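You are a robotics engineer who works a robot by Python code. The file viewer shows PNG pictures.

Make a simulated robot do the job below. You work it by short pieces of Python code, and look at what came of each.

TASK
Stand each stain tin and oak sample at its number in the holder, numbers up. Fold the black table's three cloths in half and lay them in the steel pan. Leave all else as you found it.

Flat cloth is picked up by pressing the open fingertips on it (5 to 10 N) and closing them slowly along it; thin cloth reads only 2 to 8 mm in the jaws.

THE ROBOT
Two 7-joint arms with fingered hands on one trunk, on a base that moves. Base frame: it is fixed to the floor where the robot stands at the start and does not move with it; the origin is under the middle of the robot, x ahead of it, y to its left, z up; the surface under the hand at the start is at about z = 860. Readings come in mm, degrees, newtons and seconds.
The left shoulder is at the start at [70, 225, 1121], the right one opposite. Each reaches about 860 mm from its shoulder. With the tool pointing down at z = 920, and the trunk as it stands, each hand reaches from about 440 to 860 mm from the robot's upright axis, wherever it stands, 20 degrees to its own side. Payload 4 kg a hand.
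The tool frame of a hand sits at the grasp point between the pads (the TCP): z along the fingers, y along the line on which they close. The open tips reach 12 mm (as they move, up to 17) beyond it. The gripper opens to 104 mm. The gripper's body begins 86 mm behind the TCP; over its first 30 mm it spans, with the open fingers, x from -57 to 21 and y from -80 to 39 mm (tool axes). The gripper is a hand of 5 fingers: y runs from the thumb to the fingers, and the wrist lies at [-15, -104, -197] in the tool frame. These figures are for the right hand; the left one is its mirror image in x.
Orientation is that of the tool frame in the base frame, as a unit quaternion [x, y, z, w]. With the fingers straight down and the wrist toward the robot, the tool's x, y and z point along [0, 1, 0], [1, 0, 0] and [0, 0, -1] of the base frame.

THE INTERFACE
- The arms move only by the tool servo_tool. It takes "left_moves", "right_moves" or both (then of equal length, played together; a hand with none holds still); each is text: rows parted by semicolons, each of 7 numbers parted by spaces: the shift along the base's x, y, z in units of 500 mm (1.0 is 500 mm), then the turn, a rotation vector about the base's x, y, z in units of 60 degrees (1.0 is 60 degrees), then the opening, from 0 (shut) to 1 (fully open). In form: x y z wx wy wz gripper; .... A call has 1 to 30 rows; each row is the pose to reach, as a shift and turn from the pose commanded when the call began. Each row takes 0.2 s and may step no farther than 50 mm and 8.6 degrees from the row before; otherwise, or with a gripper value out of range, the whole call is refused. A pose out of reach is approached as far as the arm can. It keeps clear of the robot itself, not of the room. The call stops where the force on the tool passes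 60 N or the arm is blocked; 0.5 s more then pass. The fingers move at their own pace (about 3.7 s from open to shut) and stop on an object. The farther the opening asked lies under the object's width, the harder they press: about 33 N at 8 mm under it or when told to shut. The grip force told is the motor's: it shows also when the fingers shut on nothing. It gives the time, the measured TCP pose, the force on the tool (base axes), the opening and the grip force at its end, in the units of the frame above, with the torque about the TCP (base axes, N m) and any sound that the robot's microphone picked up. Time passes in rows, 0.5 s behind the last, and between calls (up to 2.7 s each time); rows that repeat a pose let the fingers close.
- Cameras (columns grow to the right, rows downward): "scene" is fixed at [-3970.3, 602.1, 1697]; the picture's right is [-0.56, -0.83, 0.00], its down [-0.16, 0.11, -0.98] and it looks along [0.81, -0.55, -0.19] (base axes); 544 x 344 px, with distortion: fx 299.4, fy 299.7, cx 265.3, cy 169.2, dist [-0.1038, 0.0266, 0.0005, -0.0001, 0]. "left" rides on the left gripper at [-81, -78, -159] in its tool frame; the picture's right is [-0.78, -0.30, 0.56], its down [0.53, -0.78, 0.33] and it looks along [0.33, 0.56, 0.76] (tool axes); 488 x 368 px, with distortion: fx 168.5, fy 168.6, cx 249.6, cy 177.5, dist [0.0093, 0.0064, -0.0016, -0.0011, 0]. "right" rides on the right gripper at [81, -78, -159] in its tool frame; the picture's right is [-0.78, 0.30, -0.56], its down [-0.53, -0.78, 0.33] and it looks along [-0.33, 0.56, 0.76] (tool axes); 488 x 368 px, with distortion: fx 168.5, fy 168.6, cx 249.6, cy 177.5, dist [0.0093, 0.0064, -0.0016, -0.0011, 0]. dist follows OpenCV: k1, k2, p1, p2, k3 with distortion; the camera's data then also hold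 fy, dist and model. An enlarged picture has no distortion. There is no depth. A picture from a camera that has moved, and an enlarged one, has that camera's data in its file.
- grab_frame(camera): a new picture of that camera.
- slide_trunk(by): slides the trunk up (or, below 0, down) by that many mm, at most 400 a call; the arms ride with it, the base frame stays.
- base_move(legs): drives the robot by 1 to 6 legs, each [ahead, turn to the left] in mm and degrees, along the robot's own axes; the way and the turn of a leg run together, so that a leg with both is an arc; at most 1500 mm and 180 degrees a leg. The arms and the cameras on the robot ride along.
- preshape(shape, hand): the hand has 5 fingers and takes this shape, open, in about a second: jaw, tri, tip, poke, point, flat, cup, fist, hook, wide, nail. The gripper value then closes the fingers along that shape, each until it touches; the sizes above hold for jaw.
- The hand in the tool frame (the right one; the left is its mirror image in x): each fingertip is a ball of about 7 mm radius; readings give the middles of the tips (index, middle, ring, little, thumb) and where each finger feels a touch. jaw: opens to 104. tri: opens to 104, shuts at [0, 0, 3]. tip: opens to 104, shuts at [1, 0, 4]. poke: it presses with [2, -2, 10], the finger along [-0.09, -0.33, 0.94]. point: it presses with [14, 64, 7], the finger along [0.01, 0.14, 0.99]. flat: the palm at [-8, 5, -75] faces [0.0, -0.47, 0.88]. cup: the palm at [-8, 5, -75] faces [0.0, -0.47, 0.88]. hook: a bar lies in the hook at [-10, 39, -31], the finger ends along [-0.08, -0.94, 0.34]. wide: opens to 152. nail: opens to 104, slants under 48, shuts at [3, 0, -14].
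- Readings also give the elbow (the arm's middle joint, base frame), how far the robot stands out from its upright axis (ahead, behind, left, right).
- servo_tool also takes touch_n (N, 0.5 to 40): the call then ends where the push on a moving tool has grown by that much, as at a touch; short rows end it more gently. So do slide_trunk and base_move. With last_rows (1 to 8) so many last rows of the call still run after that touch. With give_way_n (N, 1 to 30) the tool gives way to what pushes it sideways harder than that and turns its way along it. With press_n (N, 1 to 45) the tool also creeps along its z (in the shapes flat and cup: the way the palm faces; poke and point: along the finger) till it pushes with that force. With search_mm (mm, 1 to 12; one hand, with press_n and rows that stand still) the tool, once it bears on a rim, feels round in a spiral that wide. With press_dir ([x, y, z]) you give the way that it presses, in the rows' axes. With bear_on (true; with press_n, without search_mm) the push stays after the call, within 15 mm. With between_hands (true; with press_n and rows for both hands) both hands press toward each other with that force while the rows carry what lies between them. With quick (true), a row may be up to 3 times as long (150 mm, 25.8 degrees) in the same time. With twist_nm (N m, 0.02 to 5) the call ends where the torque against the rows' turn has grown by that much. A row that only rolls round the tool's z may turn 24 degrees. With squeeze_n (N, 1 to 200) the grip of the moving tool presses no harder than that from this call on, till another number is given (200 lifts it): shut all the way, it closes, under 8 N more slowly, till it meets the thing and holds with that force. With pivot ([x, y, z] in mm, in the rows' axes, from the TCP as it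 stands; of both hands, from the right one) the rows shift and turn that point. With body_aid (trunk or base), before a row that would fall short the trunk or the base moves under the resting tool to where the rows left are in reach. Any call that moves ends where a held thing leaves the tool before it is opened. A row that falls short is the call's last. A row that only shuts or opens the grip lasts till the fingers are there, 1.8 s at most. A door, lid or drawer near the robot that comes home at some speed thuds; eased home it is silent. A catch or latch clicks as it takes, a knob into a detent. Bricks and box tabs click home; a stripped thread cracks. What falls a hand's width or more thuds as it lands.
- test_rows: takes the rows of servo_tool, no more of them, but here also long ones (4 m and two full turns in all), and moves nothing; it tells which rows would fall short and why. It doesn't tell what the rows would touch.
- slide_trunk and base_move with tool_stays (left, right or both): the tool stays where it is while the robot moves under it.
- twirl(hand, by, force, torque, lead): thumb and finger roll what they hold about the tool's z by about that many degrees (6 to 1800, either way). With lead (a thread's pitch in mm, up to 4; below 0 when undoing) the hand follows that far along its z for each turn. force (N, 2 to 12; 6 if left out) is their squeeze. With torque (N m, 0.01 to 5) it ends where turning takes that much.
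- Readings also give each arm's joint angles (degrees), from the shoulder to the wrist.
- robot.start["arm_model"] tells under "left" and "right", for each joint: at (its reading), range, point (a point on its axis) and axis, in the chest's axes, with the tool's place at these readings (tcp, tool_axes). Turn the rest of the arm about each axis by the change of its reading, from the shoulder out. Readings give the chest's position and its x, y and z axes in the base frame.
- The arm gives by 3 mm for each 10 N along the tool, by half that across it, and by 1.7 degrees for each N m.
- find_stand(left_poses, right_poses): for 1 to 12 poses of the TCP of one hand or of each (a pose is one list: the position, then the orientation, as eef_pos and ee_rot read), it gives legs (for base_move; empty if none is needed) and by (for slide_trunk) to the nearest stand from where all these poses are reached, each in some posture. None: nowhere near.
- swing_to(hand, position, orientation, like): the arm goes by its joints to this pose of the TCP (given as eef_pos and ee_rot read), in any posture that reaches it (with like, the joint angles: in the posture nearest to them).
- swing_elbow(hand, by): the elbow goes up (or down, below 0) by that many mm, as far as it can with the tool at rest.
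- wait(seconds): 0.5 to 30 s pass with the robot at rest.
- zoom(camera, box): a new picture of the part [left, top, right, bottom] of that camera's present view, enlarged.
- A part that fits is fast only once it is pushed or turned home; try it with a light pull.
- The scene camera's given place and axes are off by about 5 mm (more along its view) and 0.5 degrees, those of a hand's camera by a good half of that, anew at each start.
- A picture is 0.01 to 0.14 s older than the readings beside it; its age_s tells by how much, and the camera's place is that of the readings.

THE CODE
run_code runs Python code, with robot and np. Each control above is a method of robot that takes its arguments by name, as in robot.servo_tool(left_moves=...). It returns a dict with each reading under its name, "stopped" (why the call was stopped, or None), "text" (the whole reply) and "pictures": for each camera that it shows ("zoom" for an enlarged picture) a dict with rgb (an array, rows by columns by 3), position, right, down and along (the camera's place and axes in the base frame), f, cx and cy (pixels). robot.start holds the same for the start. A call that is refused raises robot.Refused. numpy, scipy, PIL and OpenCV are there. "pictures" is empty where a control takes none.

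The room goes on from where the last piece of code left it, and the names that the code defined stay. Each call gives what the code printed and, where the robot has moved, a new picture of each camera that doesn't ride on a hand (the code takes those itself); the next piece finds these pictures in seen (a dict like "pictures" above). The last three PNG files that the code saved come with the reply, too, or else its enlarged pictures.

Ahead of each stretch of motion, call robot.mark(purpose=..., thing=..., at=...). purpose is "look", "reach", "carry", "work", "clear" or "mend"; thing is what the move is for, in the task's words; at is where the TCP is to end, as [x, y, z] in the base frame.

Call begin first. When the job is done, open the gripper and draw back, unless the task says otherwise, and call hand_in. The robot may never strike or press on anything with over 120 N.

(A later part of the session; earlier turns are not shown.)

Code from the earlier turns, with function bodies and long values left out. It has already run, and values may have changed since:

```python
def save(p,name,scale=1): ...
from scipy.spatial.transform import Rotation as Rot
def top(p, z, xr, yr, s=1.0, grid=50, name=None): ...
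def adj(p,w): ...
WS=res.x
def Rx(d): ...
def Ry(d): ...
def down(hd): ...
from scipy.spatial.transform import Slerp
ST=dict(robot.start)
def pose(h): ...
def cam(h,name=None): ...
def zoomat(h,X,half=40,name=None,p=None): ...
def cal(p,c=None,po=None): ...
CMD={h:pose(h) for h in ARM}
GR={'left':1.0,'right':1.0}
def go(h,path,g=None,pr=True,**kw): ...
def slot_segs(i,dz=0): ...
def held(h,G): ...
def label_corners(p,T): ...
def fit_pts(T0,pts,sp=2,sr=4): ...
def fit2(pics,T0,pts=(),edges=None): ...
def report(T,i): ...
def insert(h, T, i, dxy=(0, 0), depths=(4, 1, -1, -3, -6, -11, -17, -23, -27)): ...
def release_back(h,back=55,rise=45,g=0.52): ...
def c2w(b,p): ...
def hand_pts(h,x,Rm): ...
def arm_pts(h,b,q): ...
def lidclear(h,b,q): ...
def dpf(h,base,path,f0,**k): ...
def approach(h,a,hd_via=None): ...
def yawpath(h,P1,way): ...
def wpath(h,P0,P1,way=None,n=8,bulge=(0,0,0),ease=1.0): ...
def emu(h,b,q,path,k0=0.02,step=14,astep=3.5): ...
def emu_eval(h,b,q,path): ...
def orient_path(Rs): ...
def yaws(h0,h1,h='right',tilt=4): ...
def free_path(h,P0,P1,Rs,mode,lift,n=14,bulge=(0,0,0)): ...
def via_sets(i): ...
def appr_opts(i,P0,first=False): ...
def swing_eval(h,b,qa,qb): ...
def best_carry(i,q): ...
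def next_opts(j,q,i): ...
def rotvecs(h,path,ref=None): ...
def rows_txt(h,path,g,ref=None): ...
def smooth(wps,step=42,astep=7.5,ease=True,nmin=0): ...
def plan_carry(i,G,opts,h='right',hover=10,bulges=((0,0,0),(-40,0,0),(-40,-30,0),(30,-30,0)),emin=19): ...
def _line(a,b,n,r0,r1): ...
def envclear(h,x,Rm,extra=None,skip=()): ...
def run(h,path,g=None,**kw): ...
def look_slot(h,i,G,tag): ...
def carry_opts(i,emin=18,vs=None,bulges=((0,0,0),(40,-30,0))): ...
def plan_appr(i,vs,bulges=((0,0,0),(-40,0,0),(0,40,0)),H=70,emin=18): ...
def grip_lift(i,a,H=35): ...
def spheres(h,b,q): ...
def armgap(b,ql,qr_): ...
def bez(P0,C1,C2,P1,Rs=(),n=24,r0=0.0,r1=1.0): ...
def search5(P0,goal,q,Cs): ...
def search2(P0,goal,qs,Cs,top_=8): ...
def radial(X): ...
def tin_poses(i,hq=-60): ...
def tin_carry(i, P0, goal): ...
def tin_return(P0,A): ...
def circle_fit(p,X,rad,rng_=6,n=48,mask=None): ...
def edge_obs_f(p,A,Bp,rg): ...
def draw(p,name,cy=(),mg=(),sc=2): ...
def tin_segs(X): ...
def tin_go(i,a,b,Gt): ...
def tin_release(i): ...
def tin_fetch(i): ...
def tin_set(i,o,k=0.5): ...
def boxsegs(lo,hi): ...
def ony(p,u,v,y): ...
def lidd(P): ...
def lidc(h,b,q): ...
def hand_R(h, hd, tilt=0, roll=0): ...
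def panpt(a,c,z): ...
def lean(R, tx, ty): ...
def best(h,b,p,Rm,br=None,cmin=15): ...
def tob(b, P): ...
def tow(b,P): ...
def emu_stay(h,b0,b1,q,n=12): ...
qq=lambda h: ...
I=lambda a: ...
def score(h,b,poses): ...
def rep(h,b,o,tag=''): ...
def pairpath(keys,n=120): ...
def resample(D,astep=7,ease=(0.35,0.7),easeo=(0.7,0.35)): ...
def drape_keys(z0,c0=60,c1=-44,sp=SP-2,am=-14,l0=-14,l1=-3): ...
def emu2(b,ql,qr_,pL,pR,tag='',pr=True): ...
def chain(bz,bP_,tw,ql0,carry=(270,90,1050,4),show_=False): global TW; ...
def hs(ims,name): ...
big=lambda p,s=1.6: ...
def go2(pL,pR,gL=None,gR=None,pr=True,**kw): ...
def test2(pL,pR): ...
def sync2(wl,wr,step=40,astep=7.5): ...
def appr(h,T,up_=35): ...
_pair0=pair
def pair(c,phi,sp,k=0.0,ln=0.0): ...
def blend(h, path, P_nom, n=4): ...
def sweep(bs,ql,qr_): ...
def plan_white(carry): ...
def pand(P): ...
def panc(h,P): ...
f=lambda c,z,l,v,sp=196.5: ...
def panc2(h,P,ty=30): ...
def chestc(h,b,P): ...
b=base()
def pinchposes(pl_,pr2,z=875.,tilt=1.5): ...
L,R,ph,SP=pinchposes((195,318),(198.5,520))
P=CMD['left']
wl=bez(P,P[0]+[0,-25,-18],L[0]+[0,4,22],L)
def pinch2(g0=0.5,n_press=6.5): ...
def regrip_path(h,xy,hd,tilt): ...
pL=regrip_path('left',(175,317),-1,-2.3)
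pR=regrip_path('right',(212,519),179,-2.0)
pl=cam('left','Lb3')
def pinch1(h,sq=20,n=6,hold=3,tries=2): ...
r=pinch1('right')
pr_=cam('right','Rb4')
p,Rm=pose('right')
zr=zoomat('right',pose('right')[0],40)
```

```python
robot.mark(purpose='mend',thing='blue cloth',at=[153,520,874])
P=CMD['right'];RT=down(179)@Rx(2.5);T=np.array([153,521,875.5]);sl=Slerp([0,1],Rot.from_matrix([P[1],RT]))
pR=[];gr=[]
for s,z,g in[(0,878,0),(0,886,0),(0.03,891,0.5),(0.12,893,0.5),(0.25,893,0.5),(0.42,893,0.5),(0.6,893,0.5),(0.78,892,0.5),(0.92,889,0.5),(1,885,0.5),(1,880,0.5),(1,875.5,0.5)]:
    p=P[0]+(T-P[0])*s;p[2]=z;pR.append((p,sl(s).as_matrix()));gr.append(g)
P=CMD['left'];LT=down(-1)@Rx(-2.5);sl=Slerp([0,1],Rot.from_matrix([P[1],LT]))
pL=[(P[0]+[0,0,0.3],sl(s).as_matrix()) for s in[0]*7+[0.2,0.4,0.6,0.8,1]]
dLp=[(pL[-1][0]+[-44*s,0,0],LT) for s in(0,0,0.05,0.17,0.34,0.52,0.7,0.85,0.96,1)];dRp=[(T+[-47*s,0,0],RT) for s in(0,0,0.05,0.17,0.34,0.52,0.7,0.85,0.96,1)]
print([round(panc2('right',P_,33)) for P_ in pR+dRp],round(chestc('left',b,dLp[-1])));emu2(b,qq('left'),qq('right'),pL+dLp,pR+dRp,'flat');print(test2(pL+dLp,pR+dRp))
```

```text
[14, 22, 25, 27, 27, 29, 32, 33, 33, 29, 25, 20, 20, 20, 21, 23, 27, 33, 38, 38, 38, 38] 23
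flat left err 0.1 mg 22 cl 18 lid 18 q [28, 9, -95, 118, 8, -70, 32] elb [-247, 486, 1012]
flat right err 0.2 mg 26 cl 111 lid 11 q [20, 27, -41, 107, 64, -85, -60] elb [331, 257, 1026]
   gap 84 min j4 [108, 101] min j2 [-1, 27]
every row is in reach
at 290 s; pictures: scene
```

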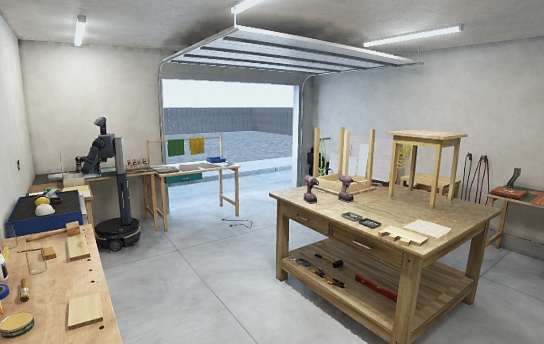

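```python
P=CMD['right'];T=np.array([161,521,875.5]);sl=Slerp([0,1],Rot.from_matrix([P[1],RT]))
pR=[];gr=[]
for s,z,g in[(0,878,0),(0,886,0),(0.03,891,0.5),(0.12,893,0.5),(0.25,893,0.5),(0.42,893,0.5),(0.6,893,0.5),(0.78,892,0.5),(0.92,889,0.5),(1,885,0.5),(1,880,0.5),(1,875.5,0.5)]:
    p=P[0]+(T-P[0])*s;p[2]=z;pR.append((p,sl(s).as_matrix()));gr.append(g)
r=go2(pL,pR,0.72,gr)
for h in('left','right'):
    p,Rm=pose(h);print(h,np.round((np.array(ST[h+'_fingertips'])@Rm.T+p)[[0,1,4]],1).tolist(),ST[h+'_moment'])
pl=cam('left','Lb5');pr_=cam('right','Rb5')
hs([top(cal(pl),861.5,(30,360),(260,590),s=2),top(cal(pr_),861.5,(30,360),(260,590),s=2)],'c.png')
```

```text
left pos [174.5, 316.5, 875.6] F [-1.4, 1.3, 0.1] gap 77.2 gf 0.1 q [29.1, 2.3, -94.1, 109.7, 10.0, -68.7, 30.9] elb [-207.0, 479.0, 1014.0]
right pos [161.6, 520.4, 873.7] F [2.0, -2.1, 4.8] gap 52.1 gf 0.0 q [18.9, 31.3, -35.5, 104.3, 68.4, -87.3, -66.7] elb [351.0, 241.0, 1036.0]
t 293.2 base [-70.6, 193.7, 71.7] chest [-72.2, 192.4, 1303.3] stopped None
["left joints allow a turn about the tool's z of: [100.0, -40.0]", "right joints allow a turn about the tool's z of: [90.0, -170.0]", 'stops so far: 1']
left [[218.2, 306.8, 873.9], [220.1, 324.8, 873.6], [129.7, 318.1, 870.2]] [-0.02, -0.18, 0.27]
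right [[129.7, 511.5, 869.0], [128.9, 529.7, 868.6], [195.7, 519.7, 872.0]] [0.29, 0.37, -0.12]
at 293 s; pictures: scene, c.png
```

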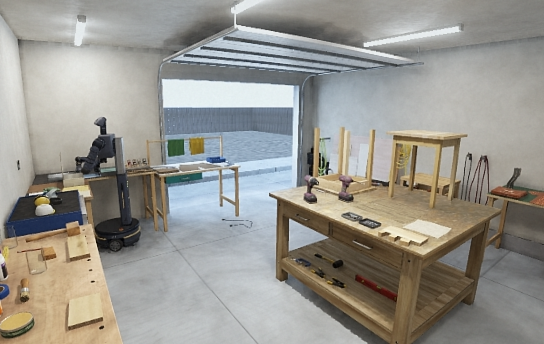

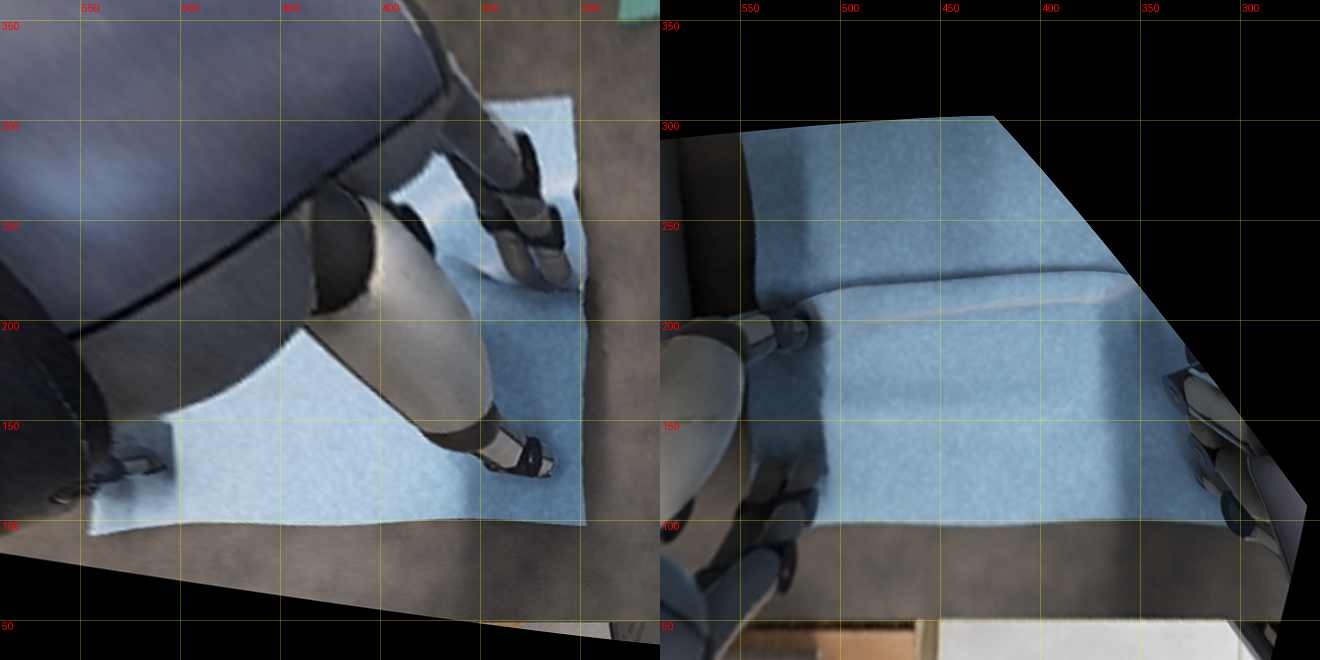

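```python
L,R=CMD['left'],CMD['right'];ss=(0,0.04,0.16,0.33,0.52,0.7,0.85,0.96,1)
pL=[(L[0]+[-38*s,0,-2.6],L[1]) for s in ss];pR=[(R[0]+[-44*s,0,0],R[1]) for s in ss]
r=go2(pL,pR)
pl=cam('left','Lb6');pr_=cam('right','Rb6')
hs([top(cal(pl),861.5,(30,360),(260,590),s=2),top(cal(pr_),861.5,(30,360),(260,590),s=2)],'c.png');hs([big(pl),big(pr_)],'a.png')
```

```text
left pos [138.7, 316.7, 873.2] F [1.2, 1.0, 3.7] gap 48.1 gf 1.0 q [27.7, 8.2, -95.1, 115.9, 7.6, -69.0, 31.4] elb [-242.0, 482.0, 1011.0]
right pos [120.2, 520.4, 873.9] F [5.8, -1.2, 6.3] gap 52.4 gf 0.1 q [18.8, 27.4, -38.8, 106.3, 64.3, -86.4, -61.9] elb [332.0, 250.0, 1025.0]
t 295.5 base [-70.6, 193.7, 71.7] chest [-71.0, 192.3, 1303.2] stopped None
["left joints allow a turn about the tool's z of: [110.0, -70.0]", "right joints allow a turn about the tool's z of: [90.0, -170.0]", 'stops so far: 1']
at 295 s; pictures: scene, c.png, a.png
```

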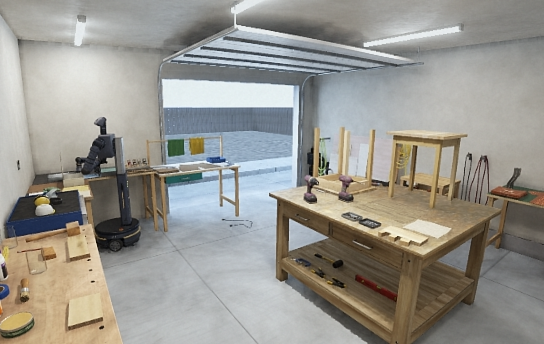

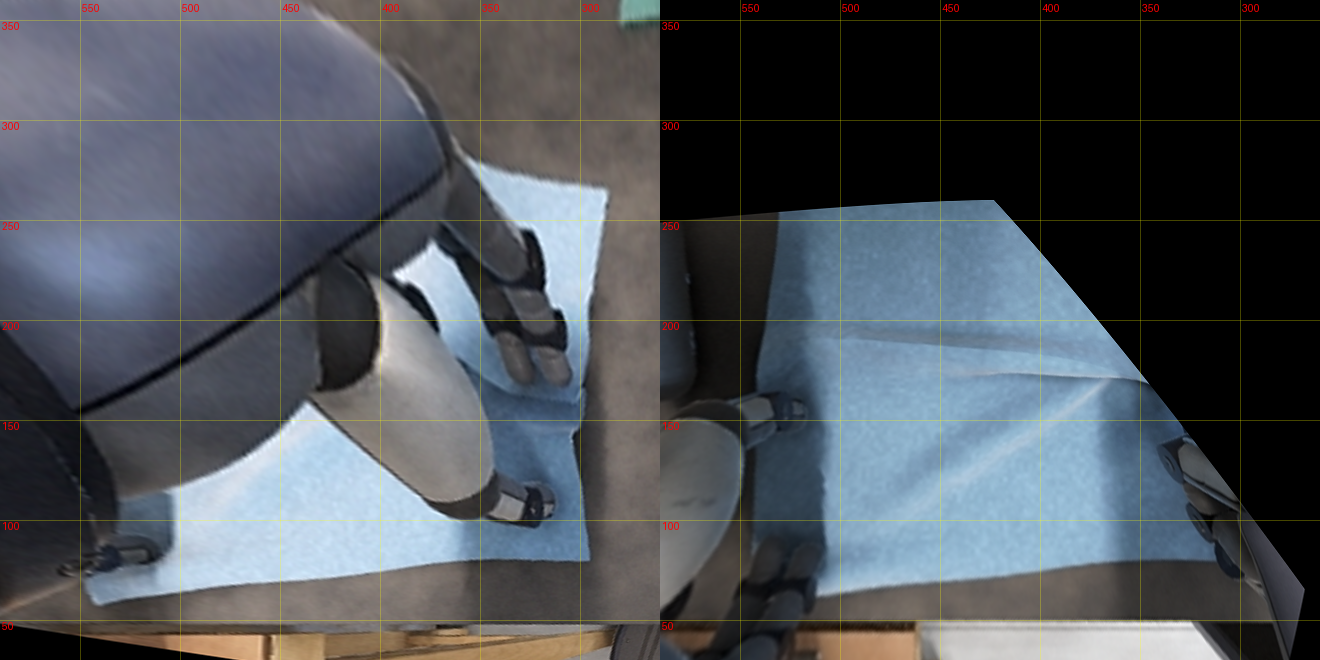

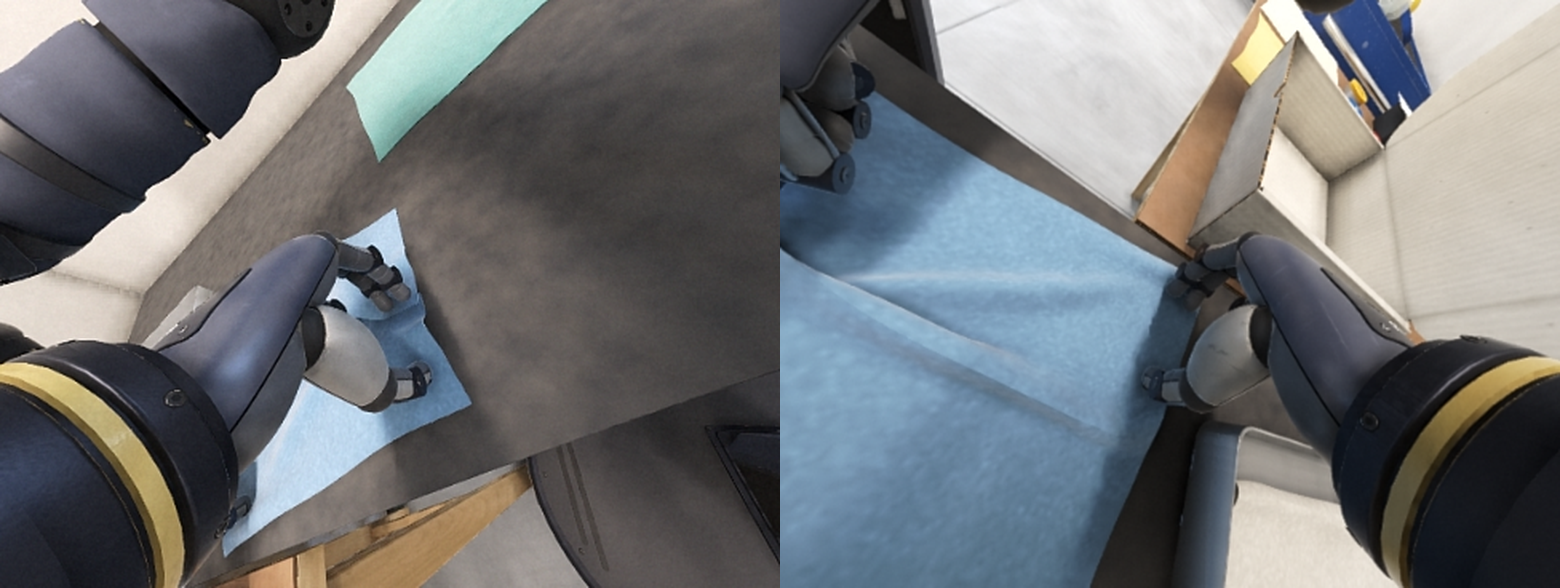

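```python
P=CMD['left'];LT=down(-1)@Rx(3);T=np.array([208,316,875.]);sl=Slerp([0,1],Rot.from_matrix([P[1],LT]));path=[]
for s,z in[(0,880),(0.03,892),(0.2,900),(0.5,901),(0.8,898),(0.97,889),(1,880),(1,874)]:
    p=P[0]+(T-P[0])*s;p[2]=z;path.append((p,sl(s).as_matrix()))
path+=[(np.array([208+62*s,316+4*s,873.6]),LT) for s in(0,0.04,0.14,0.28,0.44,0.6,0.76,0.88,0.97,1)]
print(min(chestc('left',b,P_) for P_ in path));emu2(b,qq('left'),qq('right'),path,[CMD['right']]*len(path),'flat')
robot.mark(purpose='mend',thing='blue cloth',at=[270,320,874])
r=go('left',path,0.47)
pl=cam('left','Lb7');pr_=cam('right','Rb7')
hs([top(cal(pl),861.5,(30,360),(260,590),s=2),top(cal(pr_),861.5,(30,360),(260,590),s=2)],'c.png');hs([big(pl),big(pr_)],'a.png')
```

```text
16.22990339727363
flat left err 0.4 mg 7 cl 12 lid 17 q [32, -16, -90, 86, 19, -69, 25] elb [-109, 454, 1038]
flat right err 0.0 mg 28 cl 109 lid 22 q [19, 27, -39, 106, 65, -86, -61] elb [333, 252, 1025]
   gap -9 min j4 [86, 106] min j2 [-16, 27]
left pos [256.0, 319.0, 874.2] F [-3.5, -0.2, 3.9] gap 48.6 gf 0.0 q [47.9, -15.0, -103.1, 89.9, 27.3, -63.0, 42.2] elb [-93.0, 515.0, 1089.0]
t 299.8 base [-70.6, 193.7, 71.7] chest [-72.0, 192.5, 1303.0] stopped None
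["left hand out of reach, approached as far as the arm can: row 16 (row 16: the arm would meet the robot's body; short by 8.0 mm and 0.0 degrees)", "left joints allow a turn about the tool's z of: [30.0, 0.0]", 'stops so far: 1']
at 300 s; pictures: scene, c.png, a.png
```

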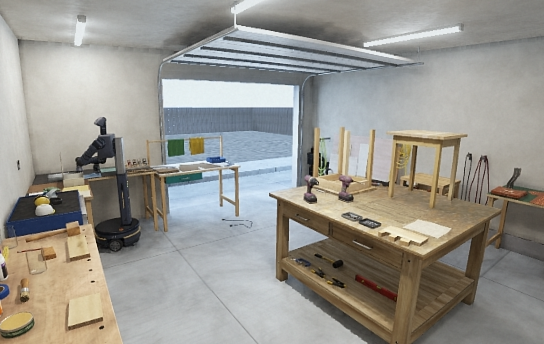

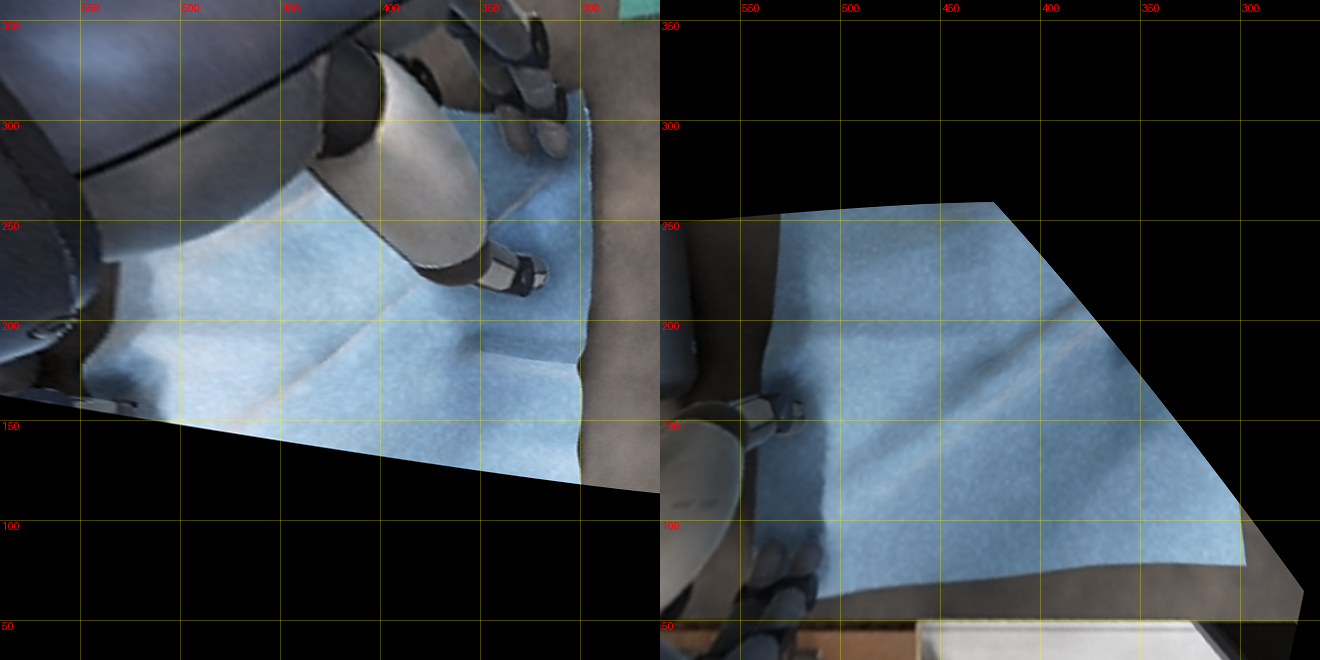

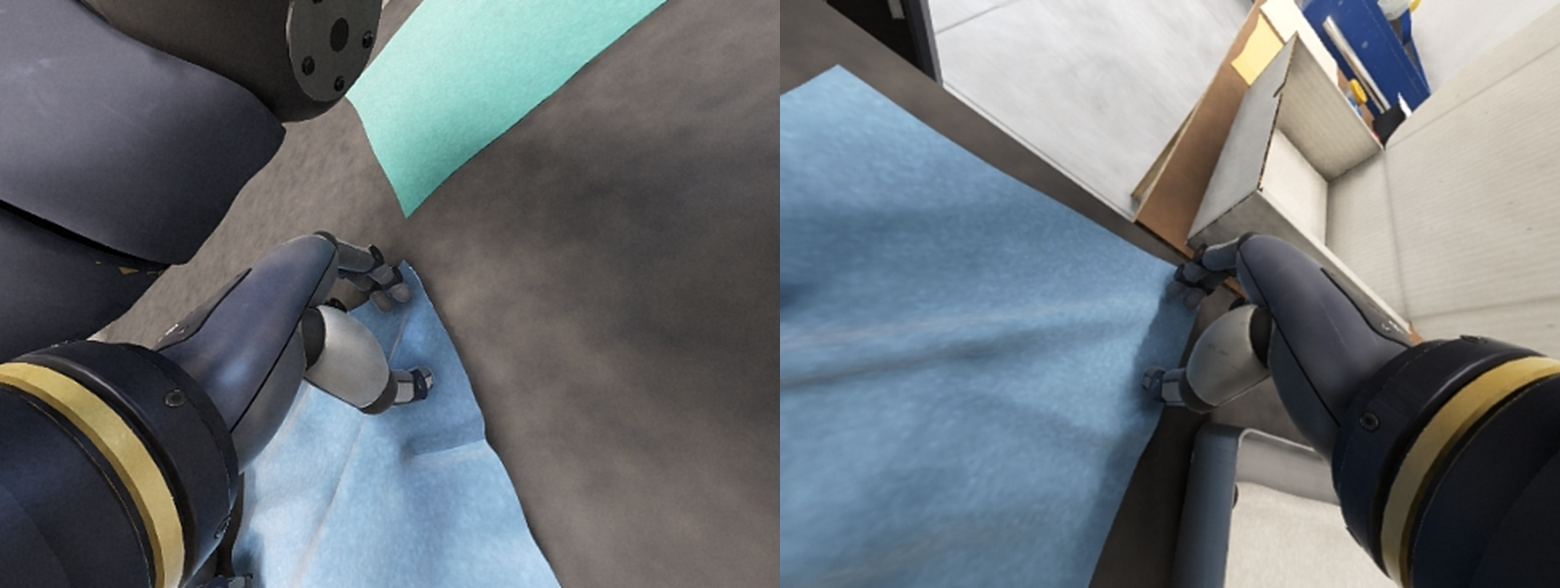

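```python
CMD['left']=(pose('left')[0],CMD['left'][1])
def hop(h,T,prof):
    P=CMD[h];sl=Slerp([0,1],Rot.from_matrix([P[1],T[1]]));out=[]
    for s,z in prof:
        p=P[0]+(T[0]-P[0])*s;p[2]=z;out.append((p,sl(s).as_matrix()))
    return out
L=(np.array([208,323,880.]),down(3.6)@Rx(-1.5));R=(np.array([171,515,880.]),down(183.6)@Rx(-1.5))
prof=[(0,880),(0.05,888),(0.3,892),(0.65,891),(0.92,886),(1,881)]
pL=hop('left',L,prof);pR=hop('right',R,prof)
print(test2(pL,pR),[round(panc2('right',P_,35)) for P_ in pR]);emu2(b,qq('left'),qq('right'),pL,pR,'hop')
robot.mark(purpose='reach',thing='blue cloth',at=I(R[0]))
r=go2(pL,pR,[0.47]*2+[0.53]*4,[0.5]*2+[0.53]*4)
pl=cam('left','Lb8');pr_=cam('right','Rb8')
hs([top(cal(pl),861.5,(30,360),(260,590),s=2),top(cal(pr_),861.5,(30,360),(260,590),s=2)],'c.png');hs([big(pl),big(pr_)],'a.png')
for h in('left','right'):
    p,Rm=pose(h);print(h,np.round((np.array(ST[h+'_fingertips'])@Rm.T+p)[[0,1,4]],1).tolist(),ST[h+'_moment'])
```

```text
every row is in reach [39, 41, 43, 36, 29, 24]
hop left err 0.9 mg 8 cl 36 lid 67 q [44, -6, -103, 104, 16, -68, 49] elb [-145, 525, 1064]
hop right err 0.3 mg 27 cl 110 lid 22 q [20, 34, -35, 103, 76, -88, -73] elb [364, 239, 1044]
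   gap 2 min j4 [90, 103] min j2 [-15, 27]
left pos [207.0, 323.1, 880.7] F [-1.6, 0.9, 1.4] gap 54.8 gf 0.2 q [33.4, -3.7, -95.2, 104.0, 11.7, -70.3, 37.4] elb [-169.0, 487.0, 1027.0]
right pos [172.5, 514.5, 877.1] F [1.1, -2.0, -0.9] gap 55.1 gf 0.1 q [18.9, 33.0, -33.8, 102.5, 74.8, -88.6, -73.8] elb [359.0, 237.0, 1040.0]
t 301.5 base [-70.6, 193.7, 71.7] chest [-71.8, 193.0, 1302.4] stopped None
["left joints allow a turn about the tool's z of: [90.0, -20.0]", "right joints allow a turn about the tool's z of: [90.0, -160.0]", 'stops so far: 1']
left [[242.1, 316.2, 877.5], [241.3, 333.5, 877.2], [171.5, 320.6, 877.1]] [0.06, -0.27, 0.23]
right [[139.5, 504.5, 874.1], [137.5, 520.1, 873.8], [208.0, 516.7, 873.8]] [0.35, 0.15, -0.01]
at 301 s; pictures: scene, c.png, a.png
```

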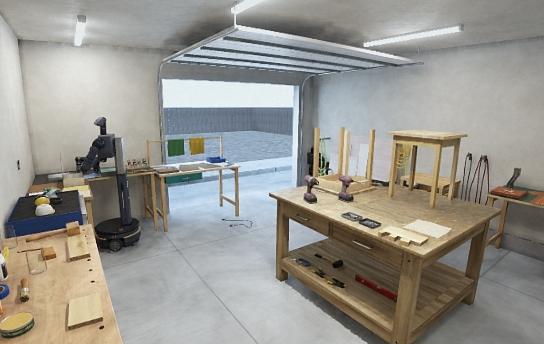

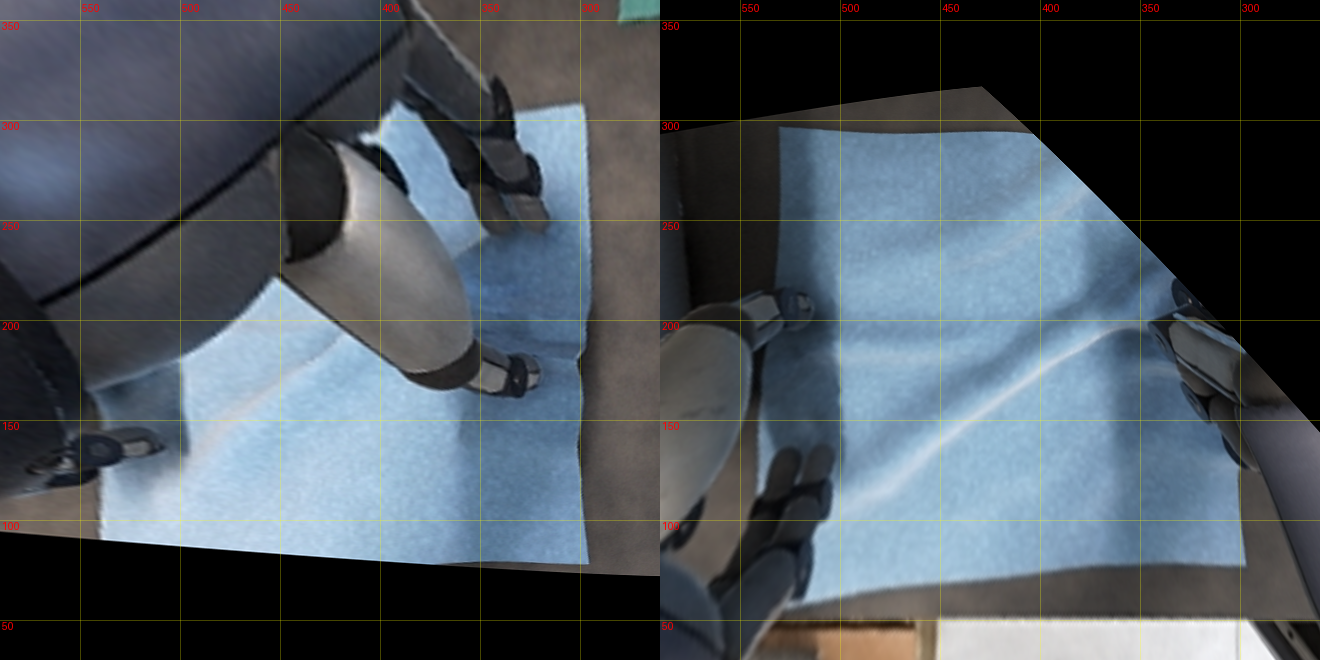

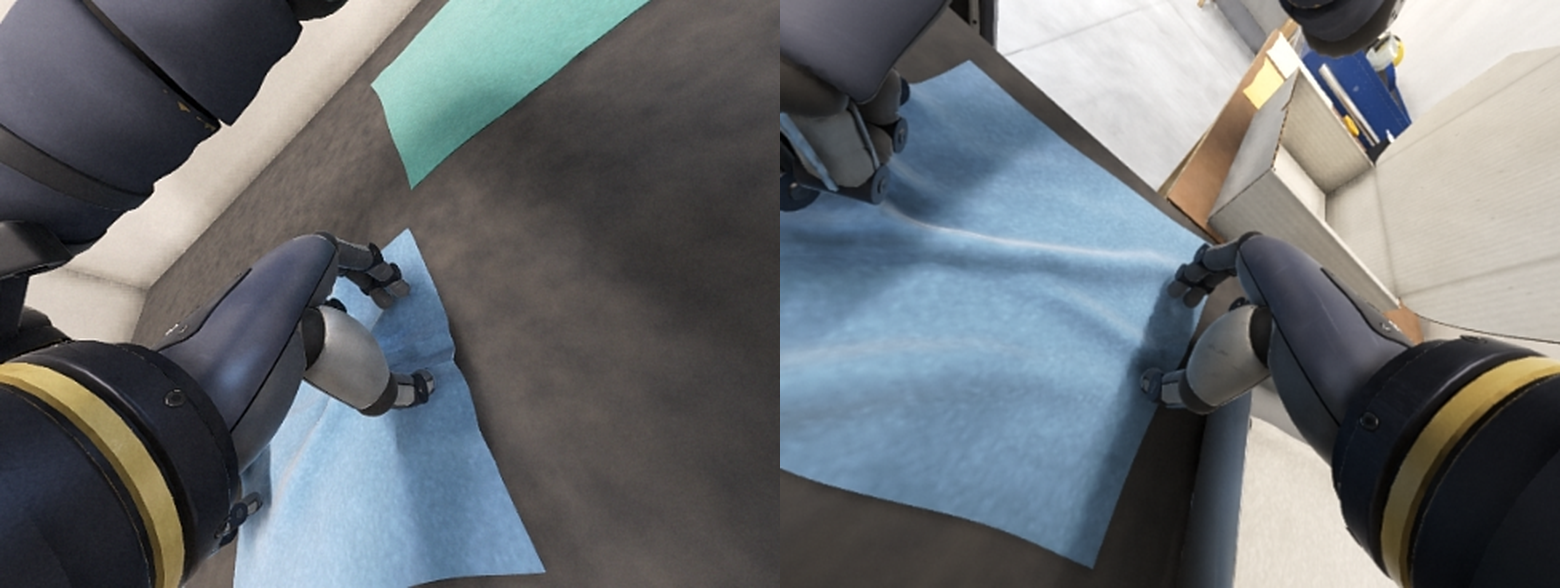

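```python
L=(np.array([207.5,323,874.]),down(4)@Rx(-1.8));R=(np.array([163,511,876.]),down(184)@Rx(-1.8))
pL=hop('left',L,[(0.6,879),(1,876),(1,874)]);pR=hop('right',R,[(0.6,880),(1,878),(1,876)])
robot.mark(purpose='work',thing='blue cloth',at=[163,511,872])
r=go2(pL,pR,0.53,0.53,pr=False)
def pinch2(sq=16,n=6):
    gl=[GR['left']]*4+[0]*4;gr=[GR['right']]*4+[0]*4;L,R=CMD['left'],CMD['right']
    return go2([L]*8,[R]*8,gl,gr,press_n=n,squeeze_n=sq)
r=pinch2()
def lookpinch(tag,xr,yr):
    pl=cam('left','L'+tag);pr_=cam('right','R'+tag)
    for h in('left','right'):
        p,Rm=pose(h);T=np.array(ST[h+'_fingertips'])[[0,1,4]];print(h,T.tolist(),np.round(T@Rm.T+p,1).tolist())
    zl=zoomat('left',pose('left')[0],40);zr=zoomat('right',pose('right')[0],40);hs([big(zl,1.5),big(zr,1.5)],'b.png')
    hs([top(cal(pl),861.5,xr,yr,s=2),top(cal(pr_),861.5,xr,yr,s=2)],'c.png');hs([big(pl),big(pr_)],'a.png')
lookpinch('b9',(30,360),(260,590))
```

```text
left pos [206.7, 322.0, 872.3] F [-2.5, 0.5, 4.7] gap 0.0 gf 16.0 q [29.2, -3.2, -92.9, 102.8, 9.3, -69.8, 33.9] elb [-177.0, 469.0, 1016.0]
right pos [164.9, 509.9, 872.2] F [2.7, -0.8, 6.1] gap 0.0 gf 15.6 q [18.3, 32.6, -34.6, 102.6, 74.1, -88.1, -73.8] elb [356.0, 236.0, 1038.0]
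t 307.7 base [-70.6, 193.7, 71.7] chest [-72.3, 192.2, 1303.0] stopped None
['left_mean force: [-2.87, 0.71, 5.58]', 'right_mean force: [2.02, -0.87, 5.65]', "left joints allow a turn about the tool's z of: [90.0, -20.0]", "right joints allow a turn about the tool's z of: [80.0, -170.0]", 'stops so far: 1']
left [[-8.6, -3.2, 1.9], [9.4, -6.4, 1.6], [0.0, -16.5, 1.8]] [[204.1, 313.2, 870.3], [199.7, 331.0, 870.5], [190.3, 320.9, 870.0]]
right [[4.3, -2.7, 1.8], [-8.5, -4.3, 1.8], [0.5, -16.8, 1.1]] [[167.9, 505.8, 870.4], [168.6, 518.7, 870.3], [181.7, 510.6, 870.8]]
at 308 s; pictures: scene, b.png, c.png, a.png
```

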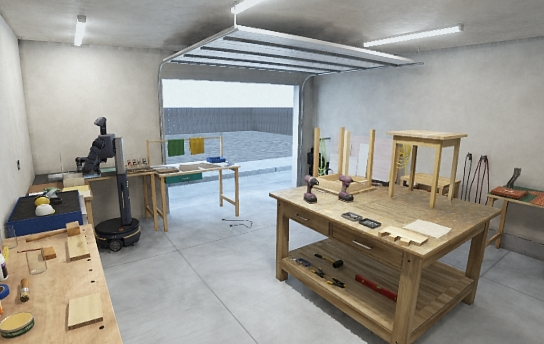

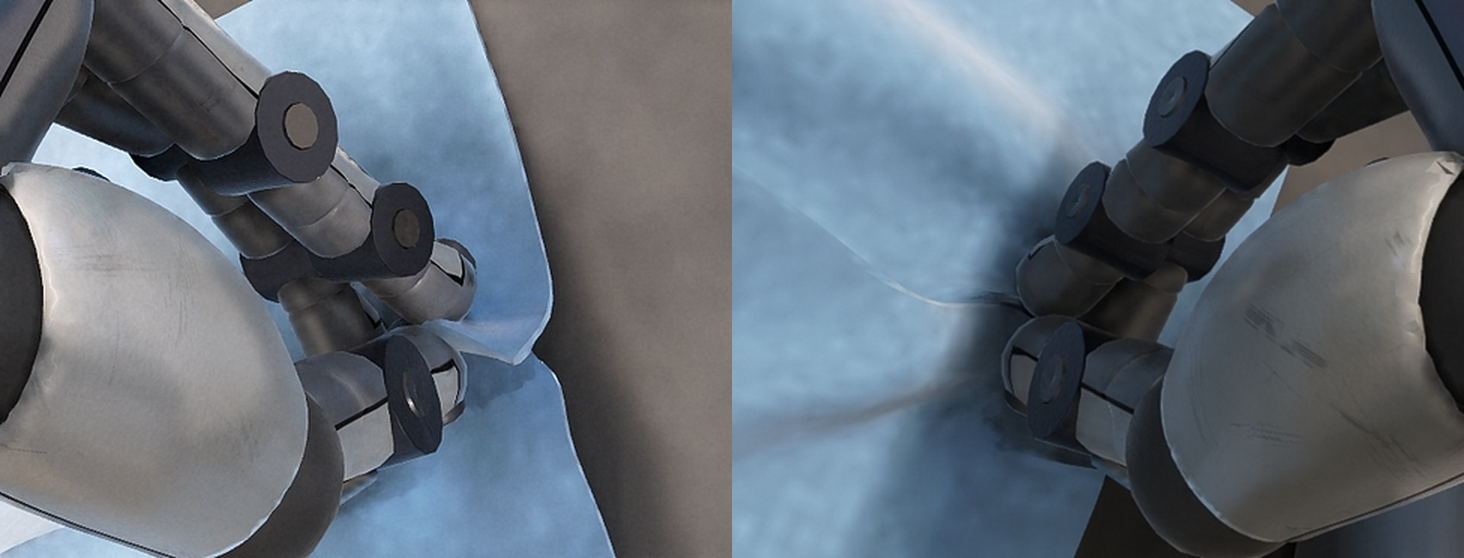

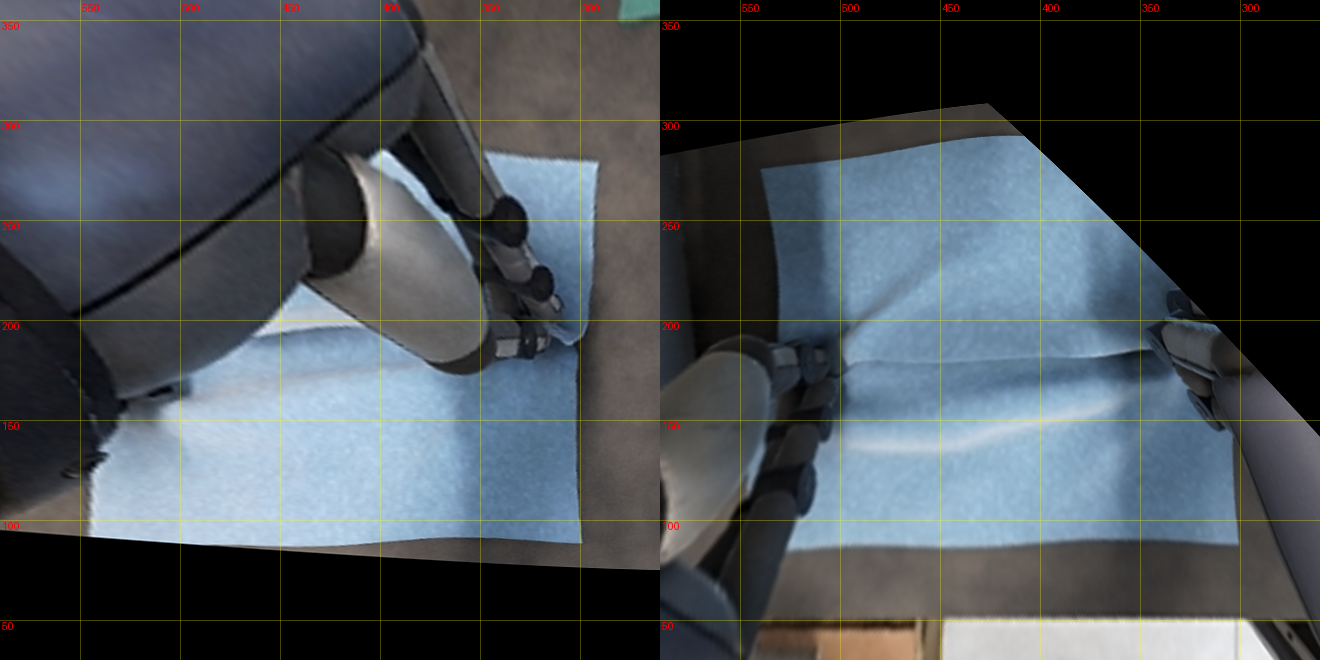

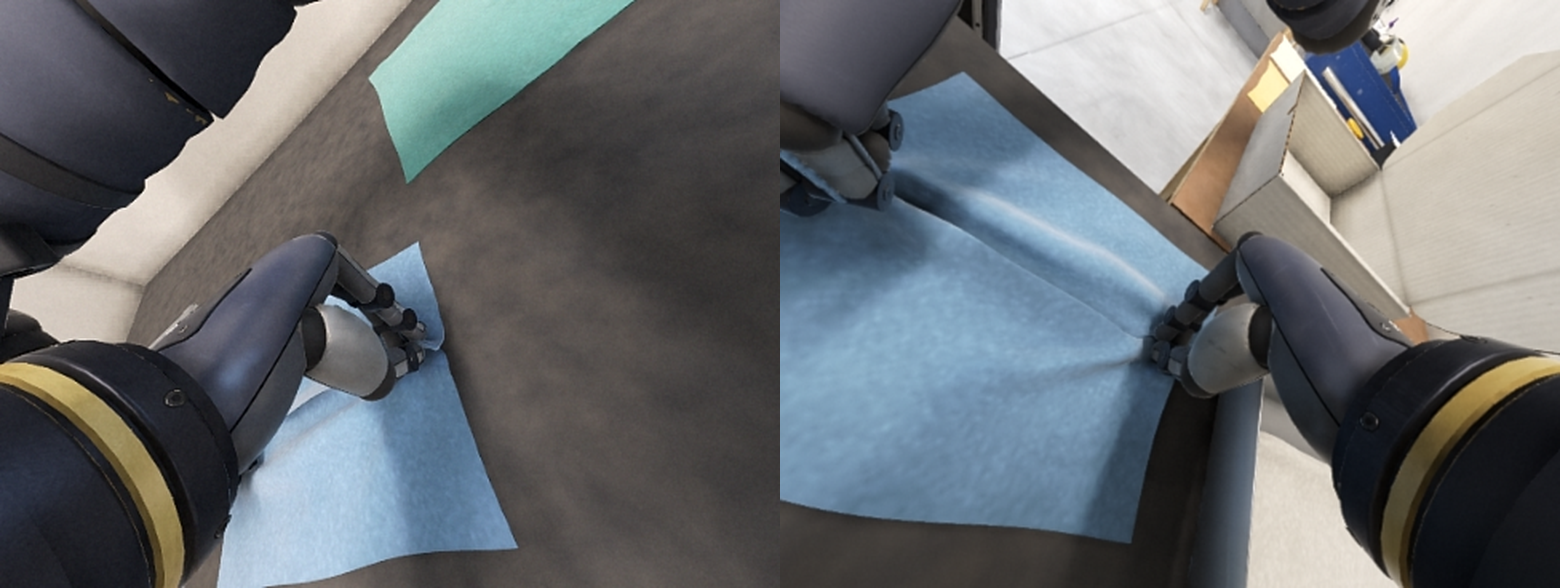

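```python
OFF={'left':np.array([0,-10.5,0]),'right':np.array([0,-10.,0])};DZ=0
def pair(c,phi,sp,k=0.0,ln=0.0):
    L,R=_pair0(c,phi,sp,k,ln)
    return (L[0]+[0,0,DZ/2]-L[1]@OFF['left'],L[1]),(R[0]-[0,0,DZ/2]-R[1]@OFF['right'],R[1])
def pinchpts(): return [CMD[h][0]+CMD[h][1]@OFF[h] for h in('left','right')]
A,B=pinchpts();c0=(A+B)/2;ph=np.degrees(np.arctan2(*(B-A)[1::-1]));SP=np.linalg.norm((B-A)[:2]);print(I(A),I(B),ph,SP)
AM=-6;sp=SP-1
f=lambda c,z,l,v:[*panpt(AM,c,z),95.5,sp,1,l,v]
keys1=[[*c0,ph,SP,0,0,20],[c0[0]+3,c0[1]+12,940,ph,sp,0,0,30],[c0[0]+14,c0[1]+45,1020,ph,sp,0.1,0,34],[250,580,1052,95.5,sp,0.6,-5,36],f(60,1046,-12,28)]
pL,pR,K=resample(pairpath(keys1));N=pair(c0,ph,SP);pL=blend('left',pL,N[0]);pR=blend('right',pR,N[1])
w=np.clip((K[:,2]-880)/90,0,1)*np.clip((600-K[:,1])/130,0,1)
pL=[(p,lean(Rm,0,9*x)) for (p,Rm),x in zip(pL,w)]
print(len(pL),test2(pL,pR),[round(chestc('left',b,P_)) for P_ in pL]);ql,qr2=emu2(b,qq('left'),qq('right'),pL,pR,'lift')
print([I(k[:3]) for k in K])
```

```text
[196, 321, 872] [175, 511, 872] 96.43612428611208 190.4904542883709
17 every row is in reach [37, 37, 22, 21, 26, 33, 48, 65, 83, 102, 125, 151, 179, 206, 232, 249, 258]
lift left err 0.5 mg 15 cl 28 lid 28 q [61, -5, -70, 77, 36, -50, 9] elb [-130, 588, 1147]
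lift right err 0.5 mg 21 cl 124 lid 70 q [71, 16, -48, 41, 80, -80, -99] elb [335, 456, 1213]
   gap 18 min j4 [77, 41] min j2 [-8, 16]
[[186, 417, 879], [186, 419, 894], [187, 423, 919], [189, 429, 946], [191, 437, 974], [195, 449, 1003], [203, 469, 1025], [214, 497, 1038], [227, 527, 1046], [240, 557, 1051], [253, 588, 1052], [266, 620, 1052], [279, 650, 1051], [291, 679, 1050], [302, 706, 1049], [309, 724, 1047], [312, 733, 1046]]
at 308 s; pictures: scene
```

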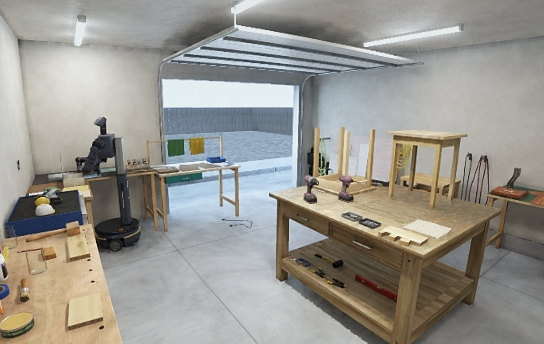

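```python
keys1=[[*c0,ph,SP,0,0,18],[c0[0]+3,c0[1]+10,940,ph,sp,0,0,30],[c0[0]+14,c0[1]+40,1020,ph,sp,0.1,0,34],[250,580,1046,95.5,sp,0.6,-5,36],f(64,1034,-12,28)]
pL,pR,K=resample(pairpath(keys1));pL=blend('left',pL,N[0]);pR=blend('right',pR,N[1])
w=np.clip((K[:,2]-880)/90,0,1)*np.clip((600-K[:,1])/130,0,1)
pL=[(p,lean(Rm,0,9*x)) for (p,Rm),x in zip(pL,w)]
t=test2(pL,pR);print(t,min(chestc('left',b,P_) for P_ in pL));emu2(b,qq('left'),qq('right'),pL,pR,'lift')
if t.startswith('every'):
    robot.mark(purpose='work',thing='blue cloth',at=I(pR[-1][0]))
    r=go2(pL,pR,0,0,squeeze_n=13)
    pl=cam('left','Lb10');pr_=cam('right','Rb10');hs([big(pl),big(pr_)],'a.png')
    print(ST['left_fingertips'],ST['right_fingertips'])
    z=robot.zoom(camera='scene',box=[48,150,90,180])['pictures']['zoom'];za=adj(z,WS);A,B=pinchpts();u=(B-A)/np.linalg.norm(B-A)
    segs=[(A-u*40+[0,0,zz-A[2]],A+u*240+[0,0,zz-A[2]]) for zz in(910,930,950,1034)]
    draw(za,'b.png',segs,[])
```

```text
every row is in reach 20.37770708021076
lift left err 0.4 mg 14 cl 28 lid 28 q [60, -5, -71, 76, 36, -48, 8] elb [-127, 585, 1144]
lift right err 0.6 mg 21 cl 124 lid 71 q [71, 16, -47, 39, 80, -79, -100] elb [333, 457, 1209]
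   gap 18 min j4 [76, 39] min j2 [-9, 16]
left pos [208.8, 331.5, 924.1] F [-1.9, 0.5, 0.6] gap 0.0 gf 12.6 q [31.0, -4.4, -86.8, 108.3, 15.7, -77.1, 34.1] elb [-168.0, 477.0, 1023.0]
right pos [167.5, 516.5, 922.1] F [2.3, -1.1, -1.6] gap 0.0 gf 10.6 q [22.8, 33.3, -33.5, 106.8, 78.1, -93.6, -69.3] elb [366.0, 254.0, 1050.0]
t 308.9 base [-70.6, 193.7, 71.7] chest [-71.8, 193.5, 1302.9] stopped stopped in row 4 (right hand): the held thing left the tool; the commanded pose is now the measured one
["left joints allow a turn about the tool's z of: [90.0, -10.0]", "right joints allow a turn about the tool's z of: [90.0, -150.0]", 'stops so far: 1', 'stopped in row 4 (right hand): the held thing left the tool; the commanded pose is now the measured one']
[[-7.9, -2.9, 1.9], [10.6, -5.8, 1.9], [24.9, -4.4, -65.7], [36.6, -6.1, -70.3], [0.2, -14.6, 2.6]] [[6.5, -2.1, 2.7], [-10.1, -6.2, 0.5], [-24.5, -4.4, -65.7], [-37.3, -5.6, -70.6], [0.4, -10.9, 1.2]]
at 309 s; pictures: scene, a.png, b.png
```

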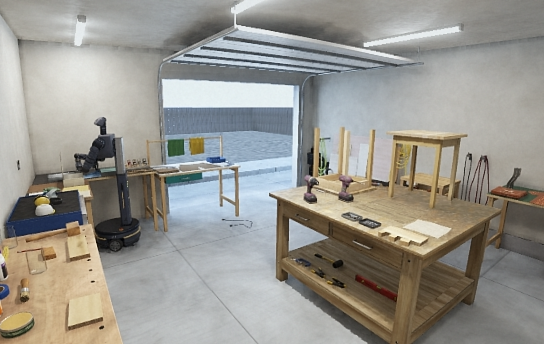

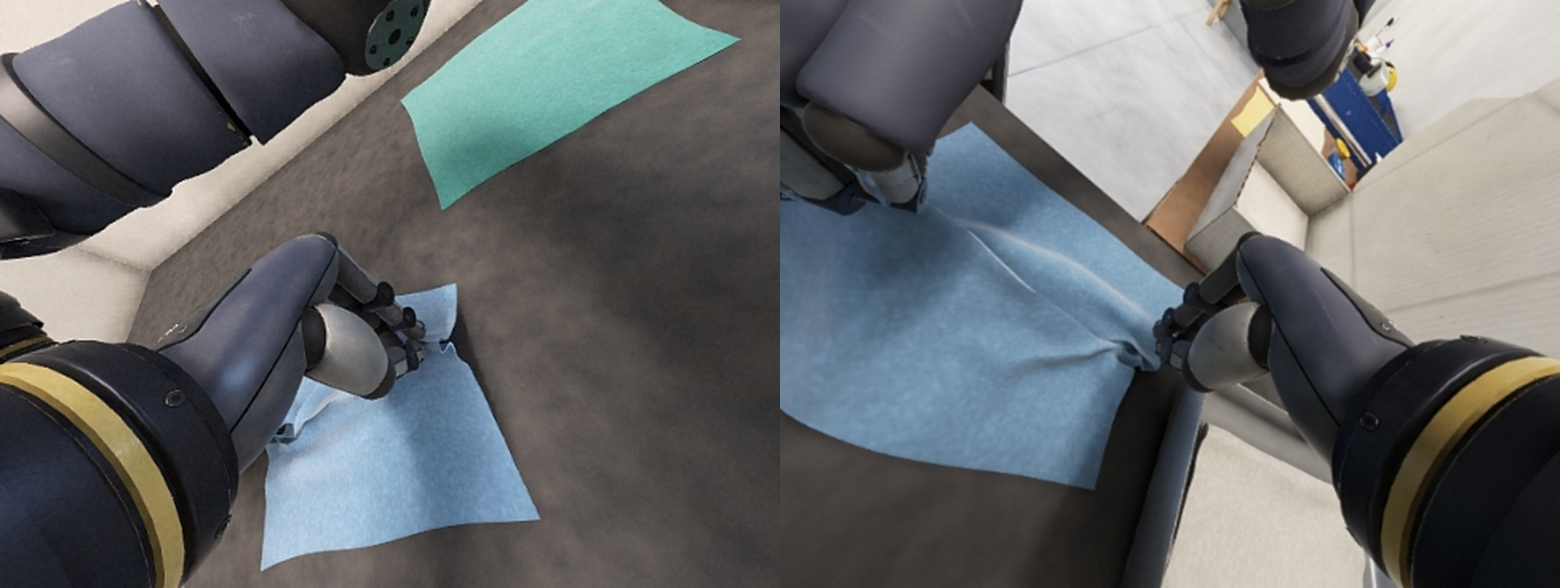

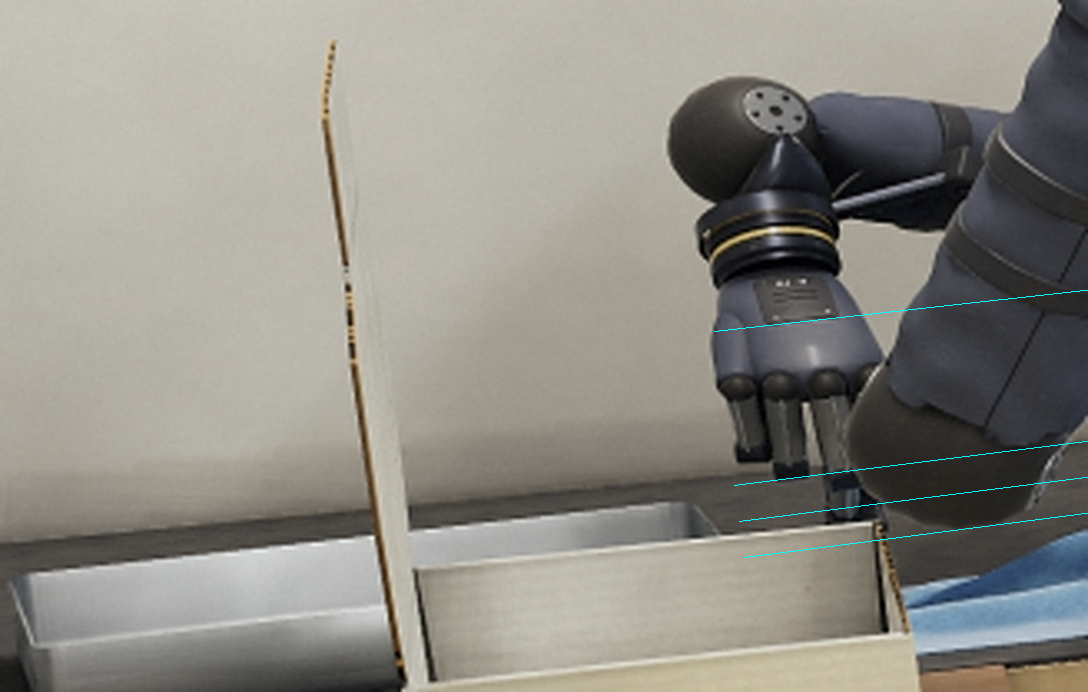

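```python
zr=zoomat('right',[180,510,872],60);save(zr,'a.png',2)
zl=zoomat('left',[180,500,872],32);save(zl,'b.png',2)
hs([top(cal(pl),861.5,(30,360),(260,590),s=2),top(cal(pr_),861.5,(30,360),(260,590),s=2)],'c.png')
```

```text
at 309 s; pictures: a.png, b.png, c.png
```

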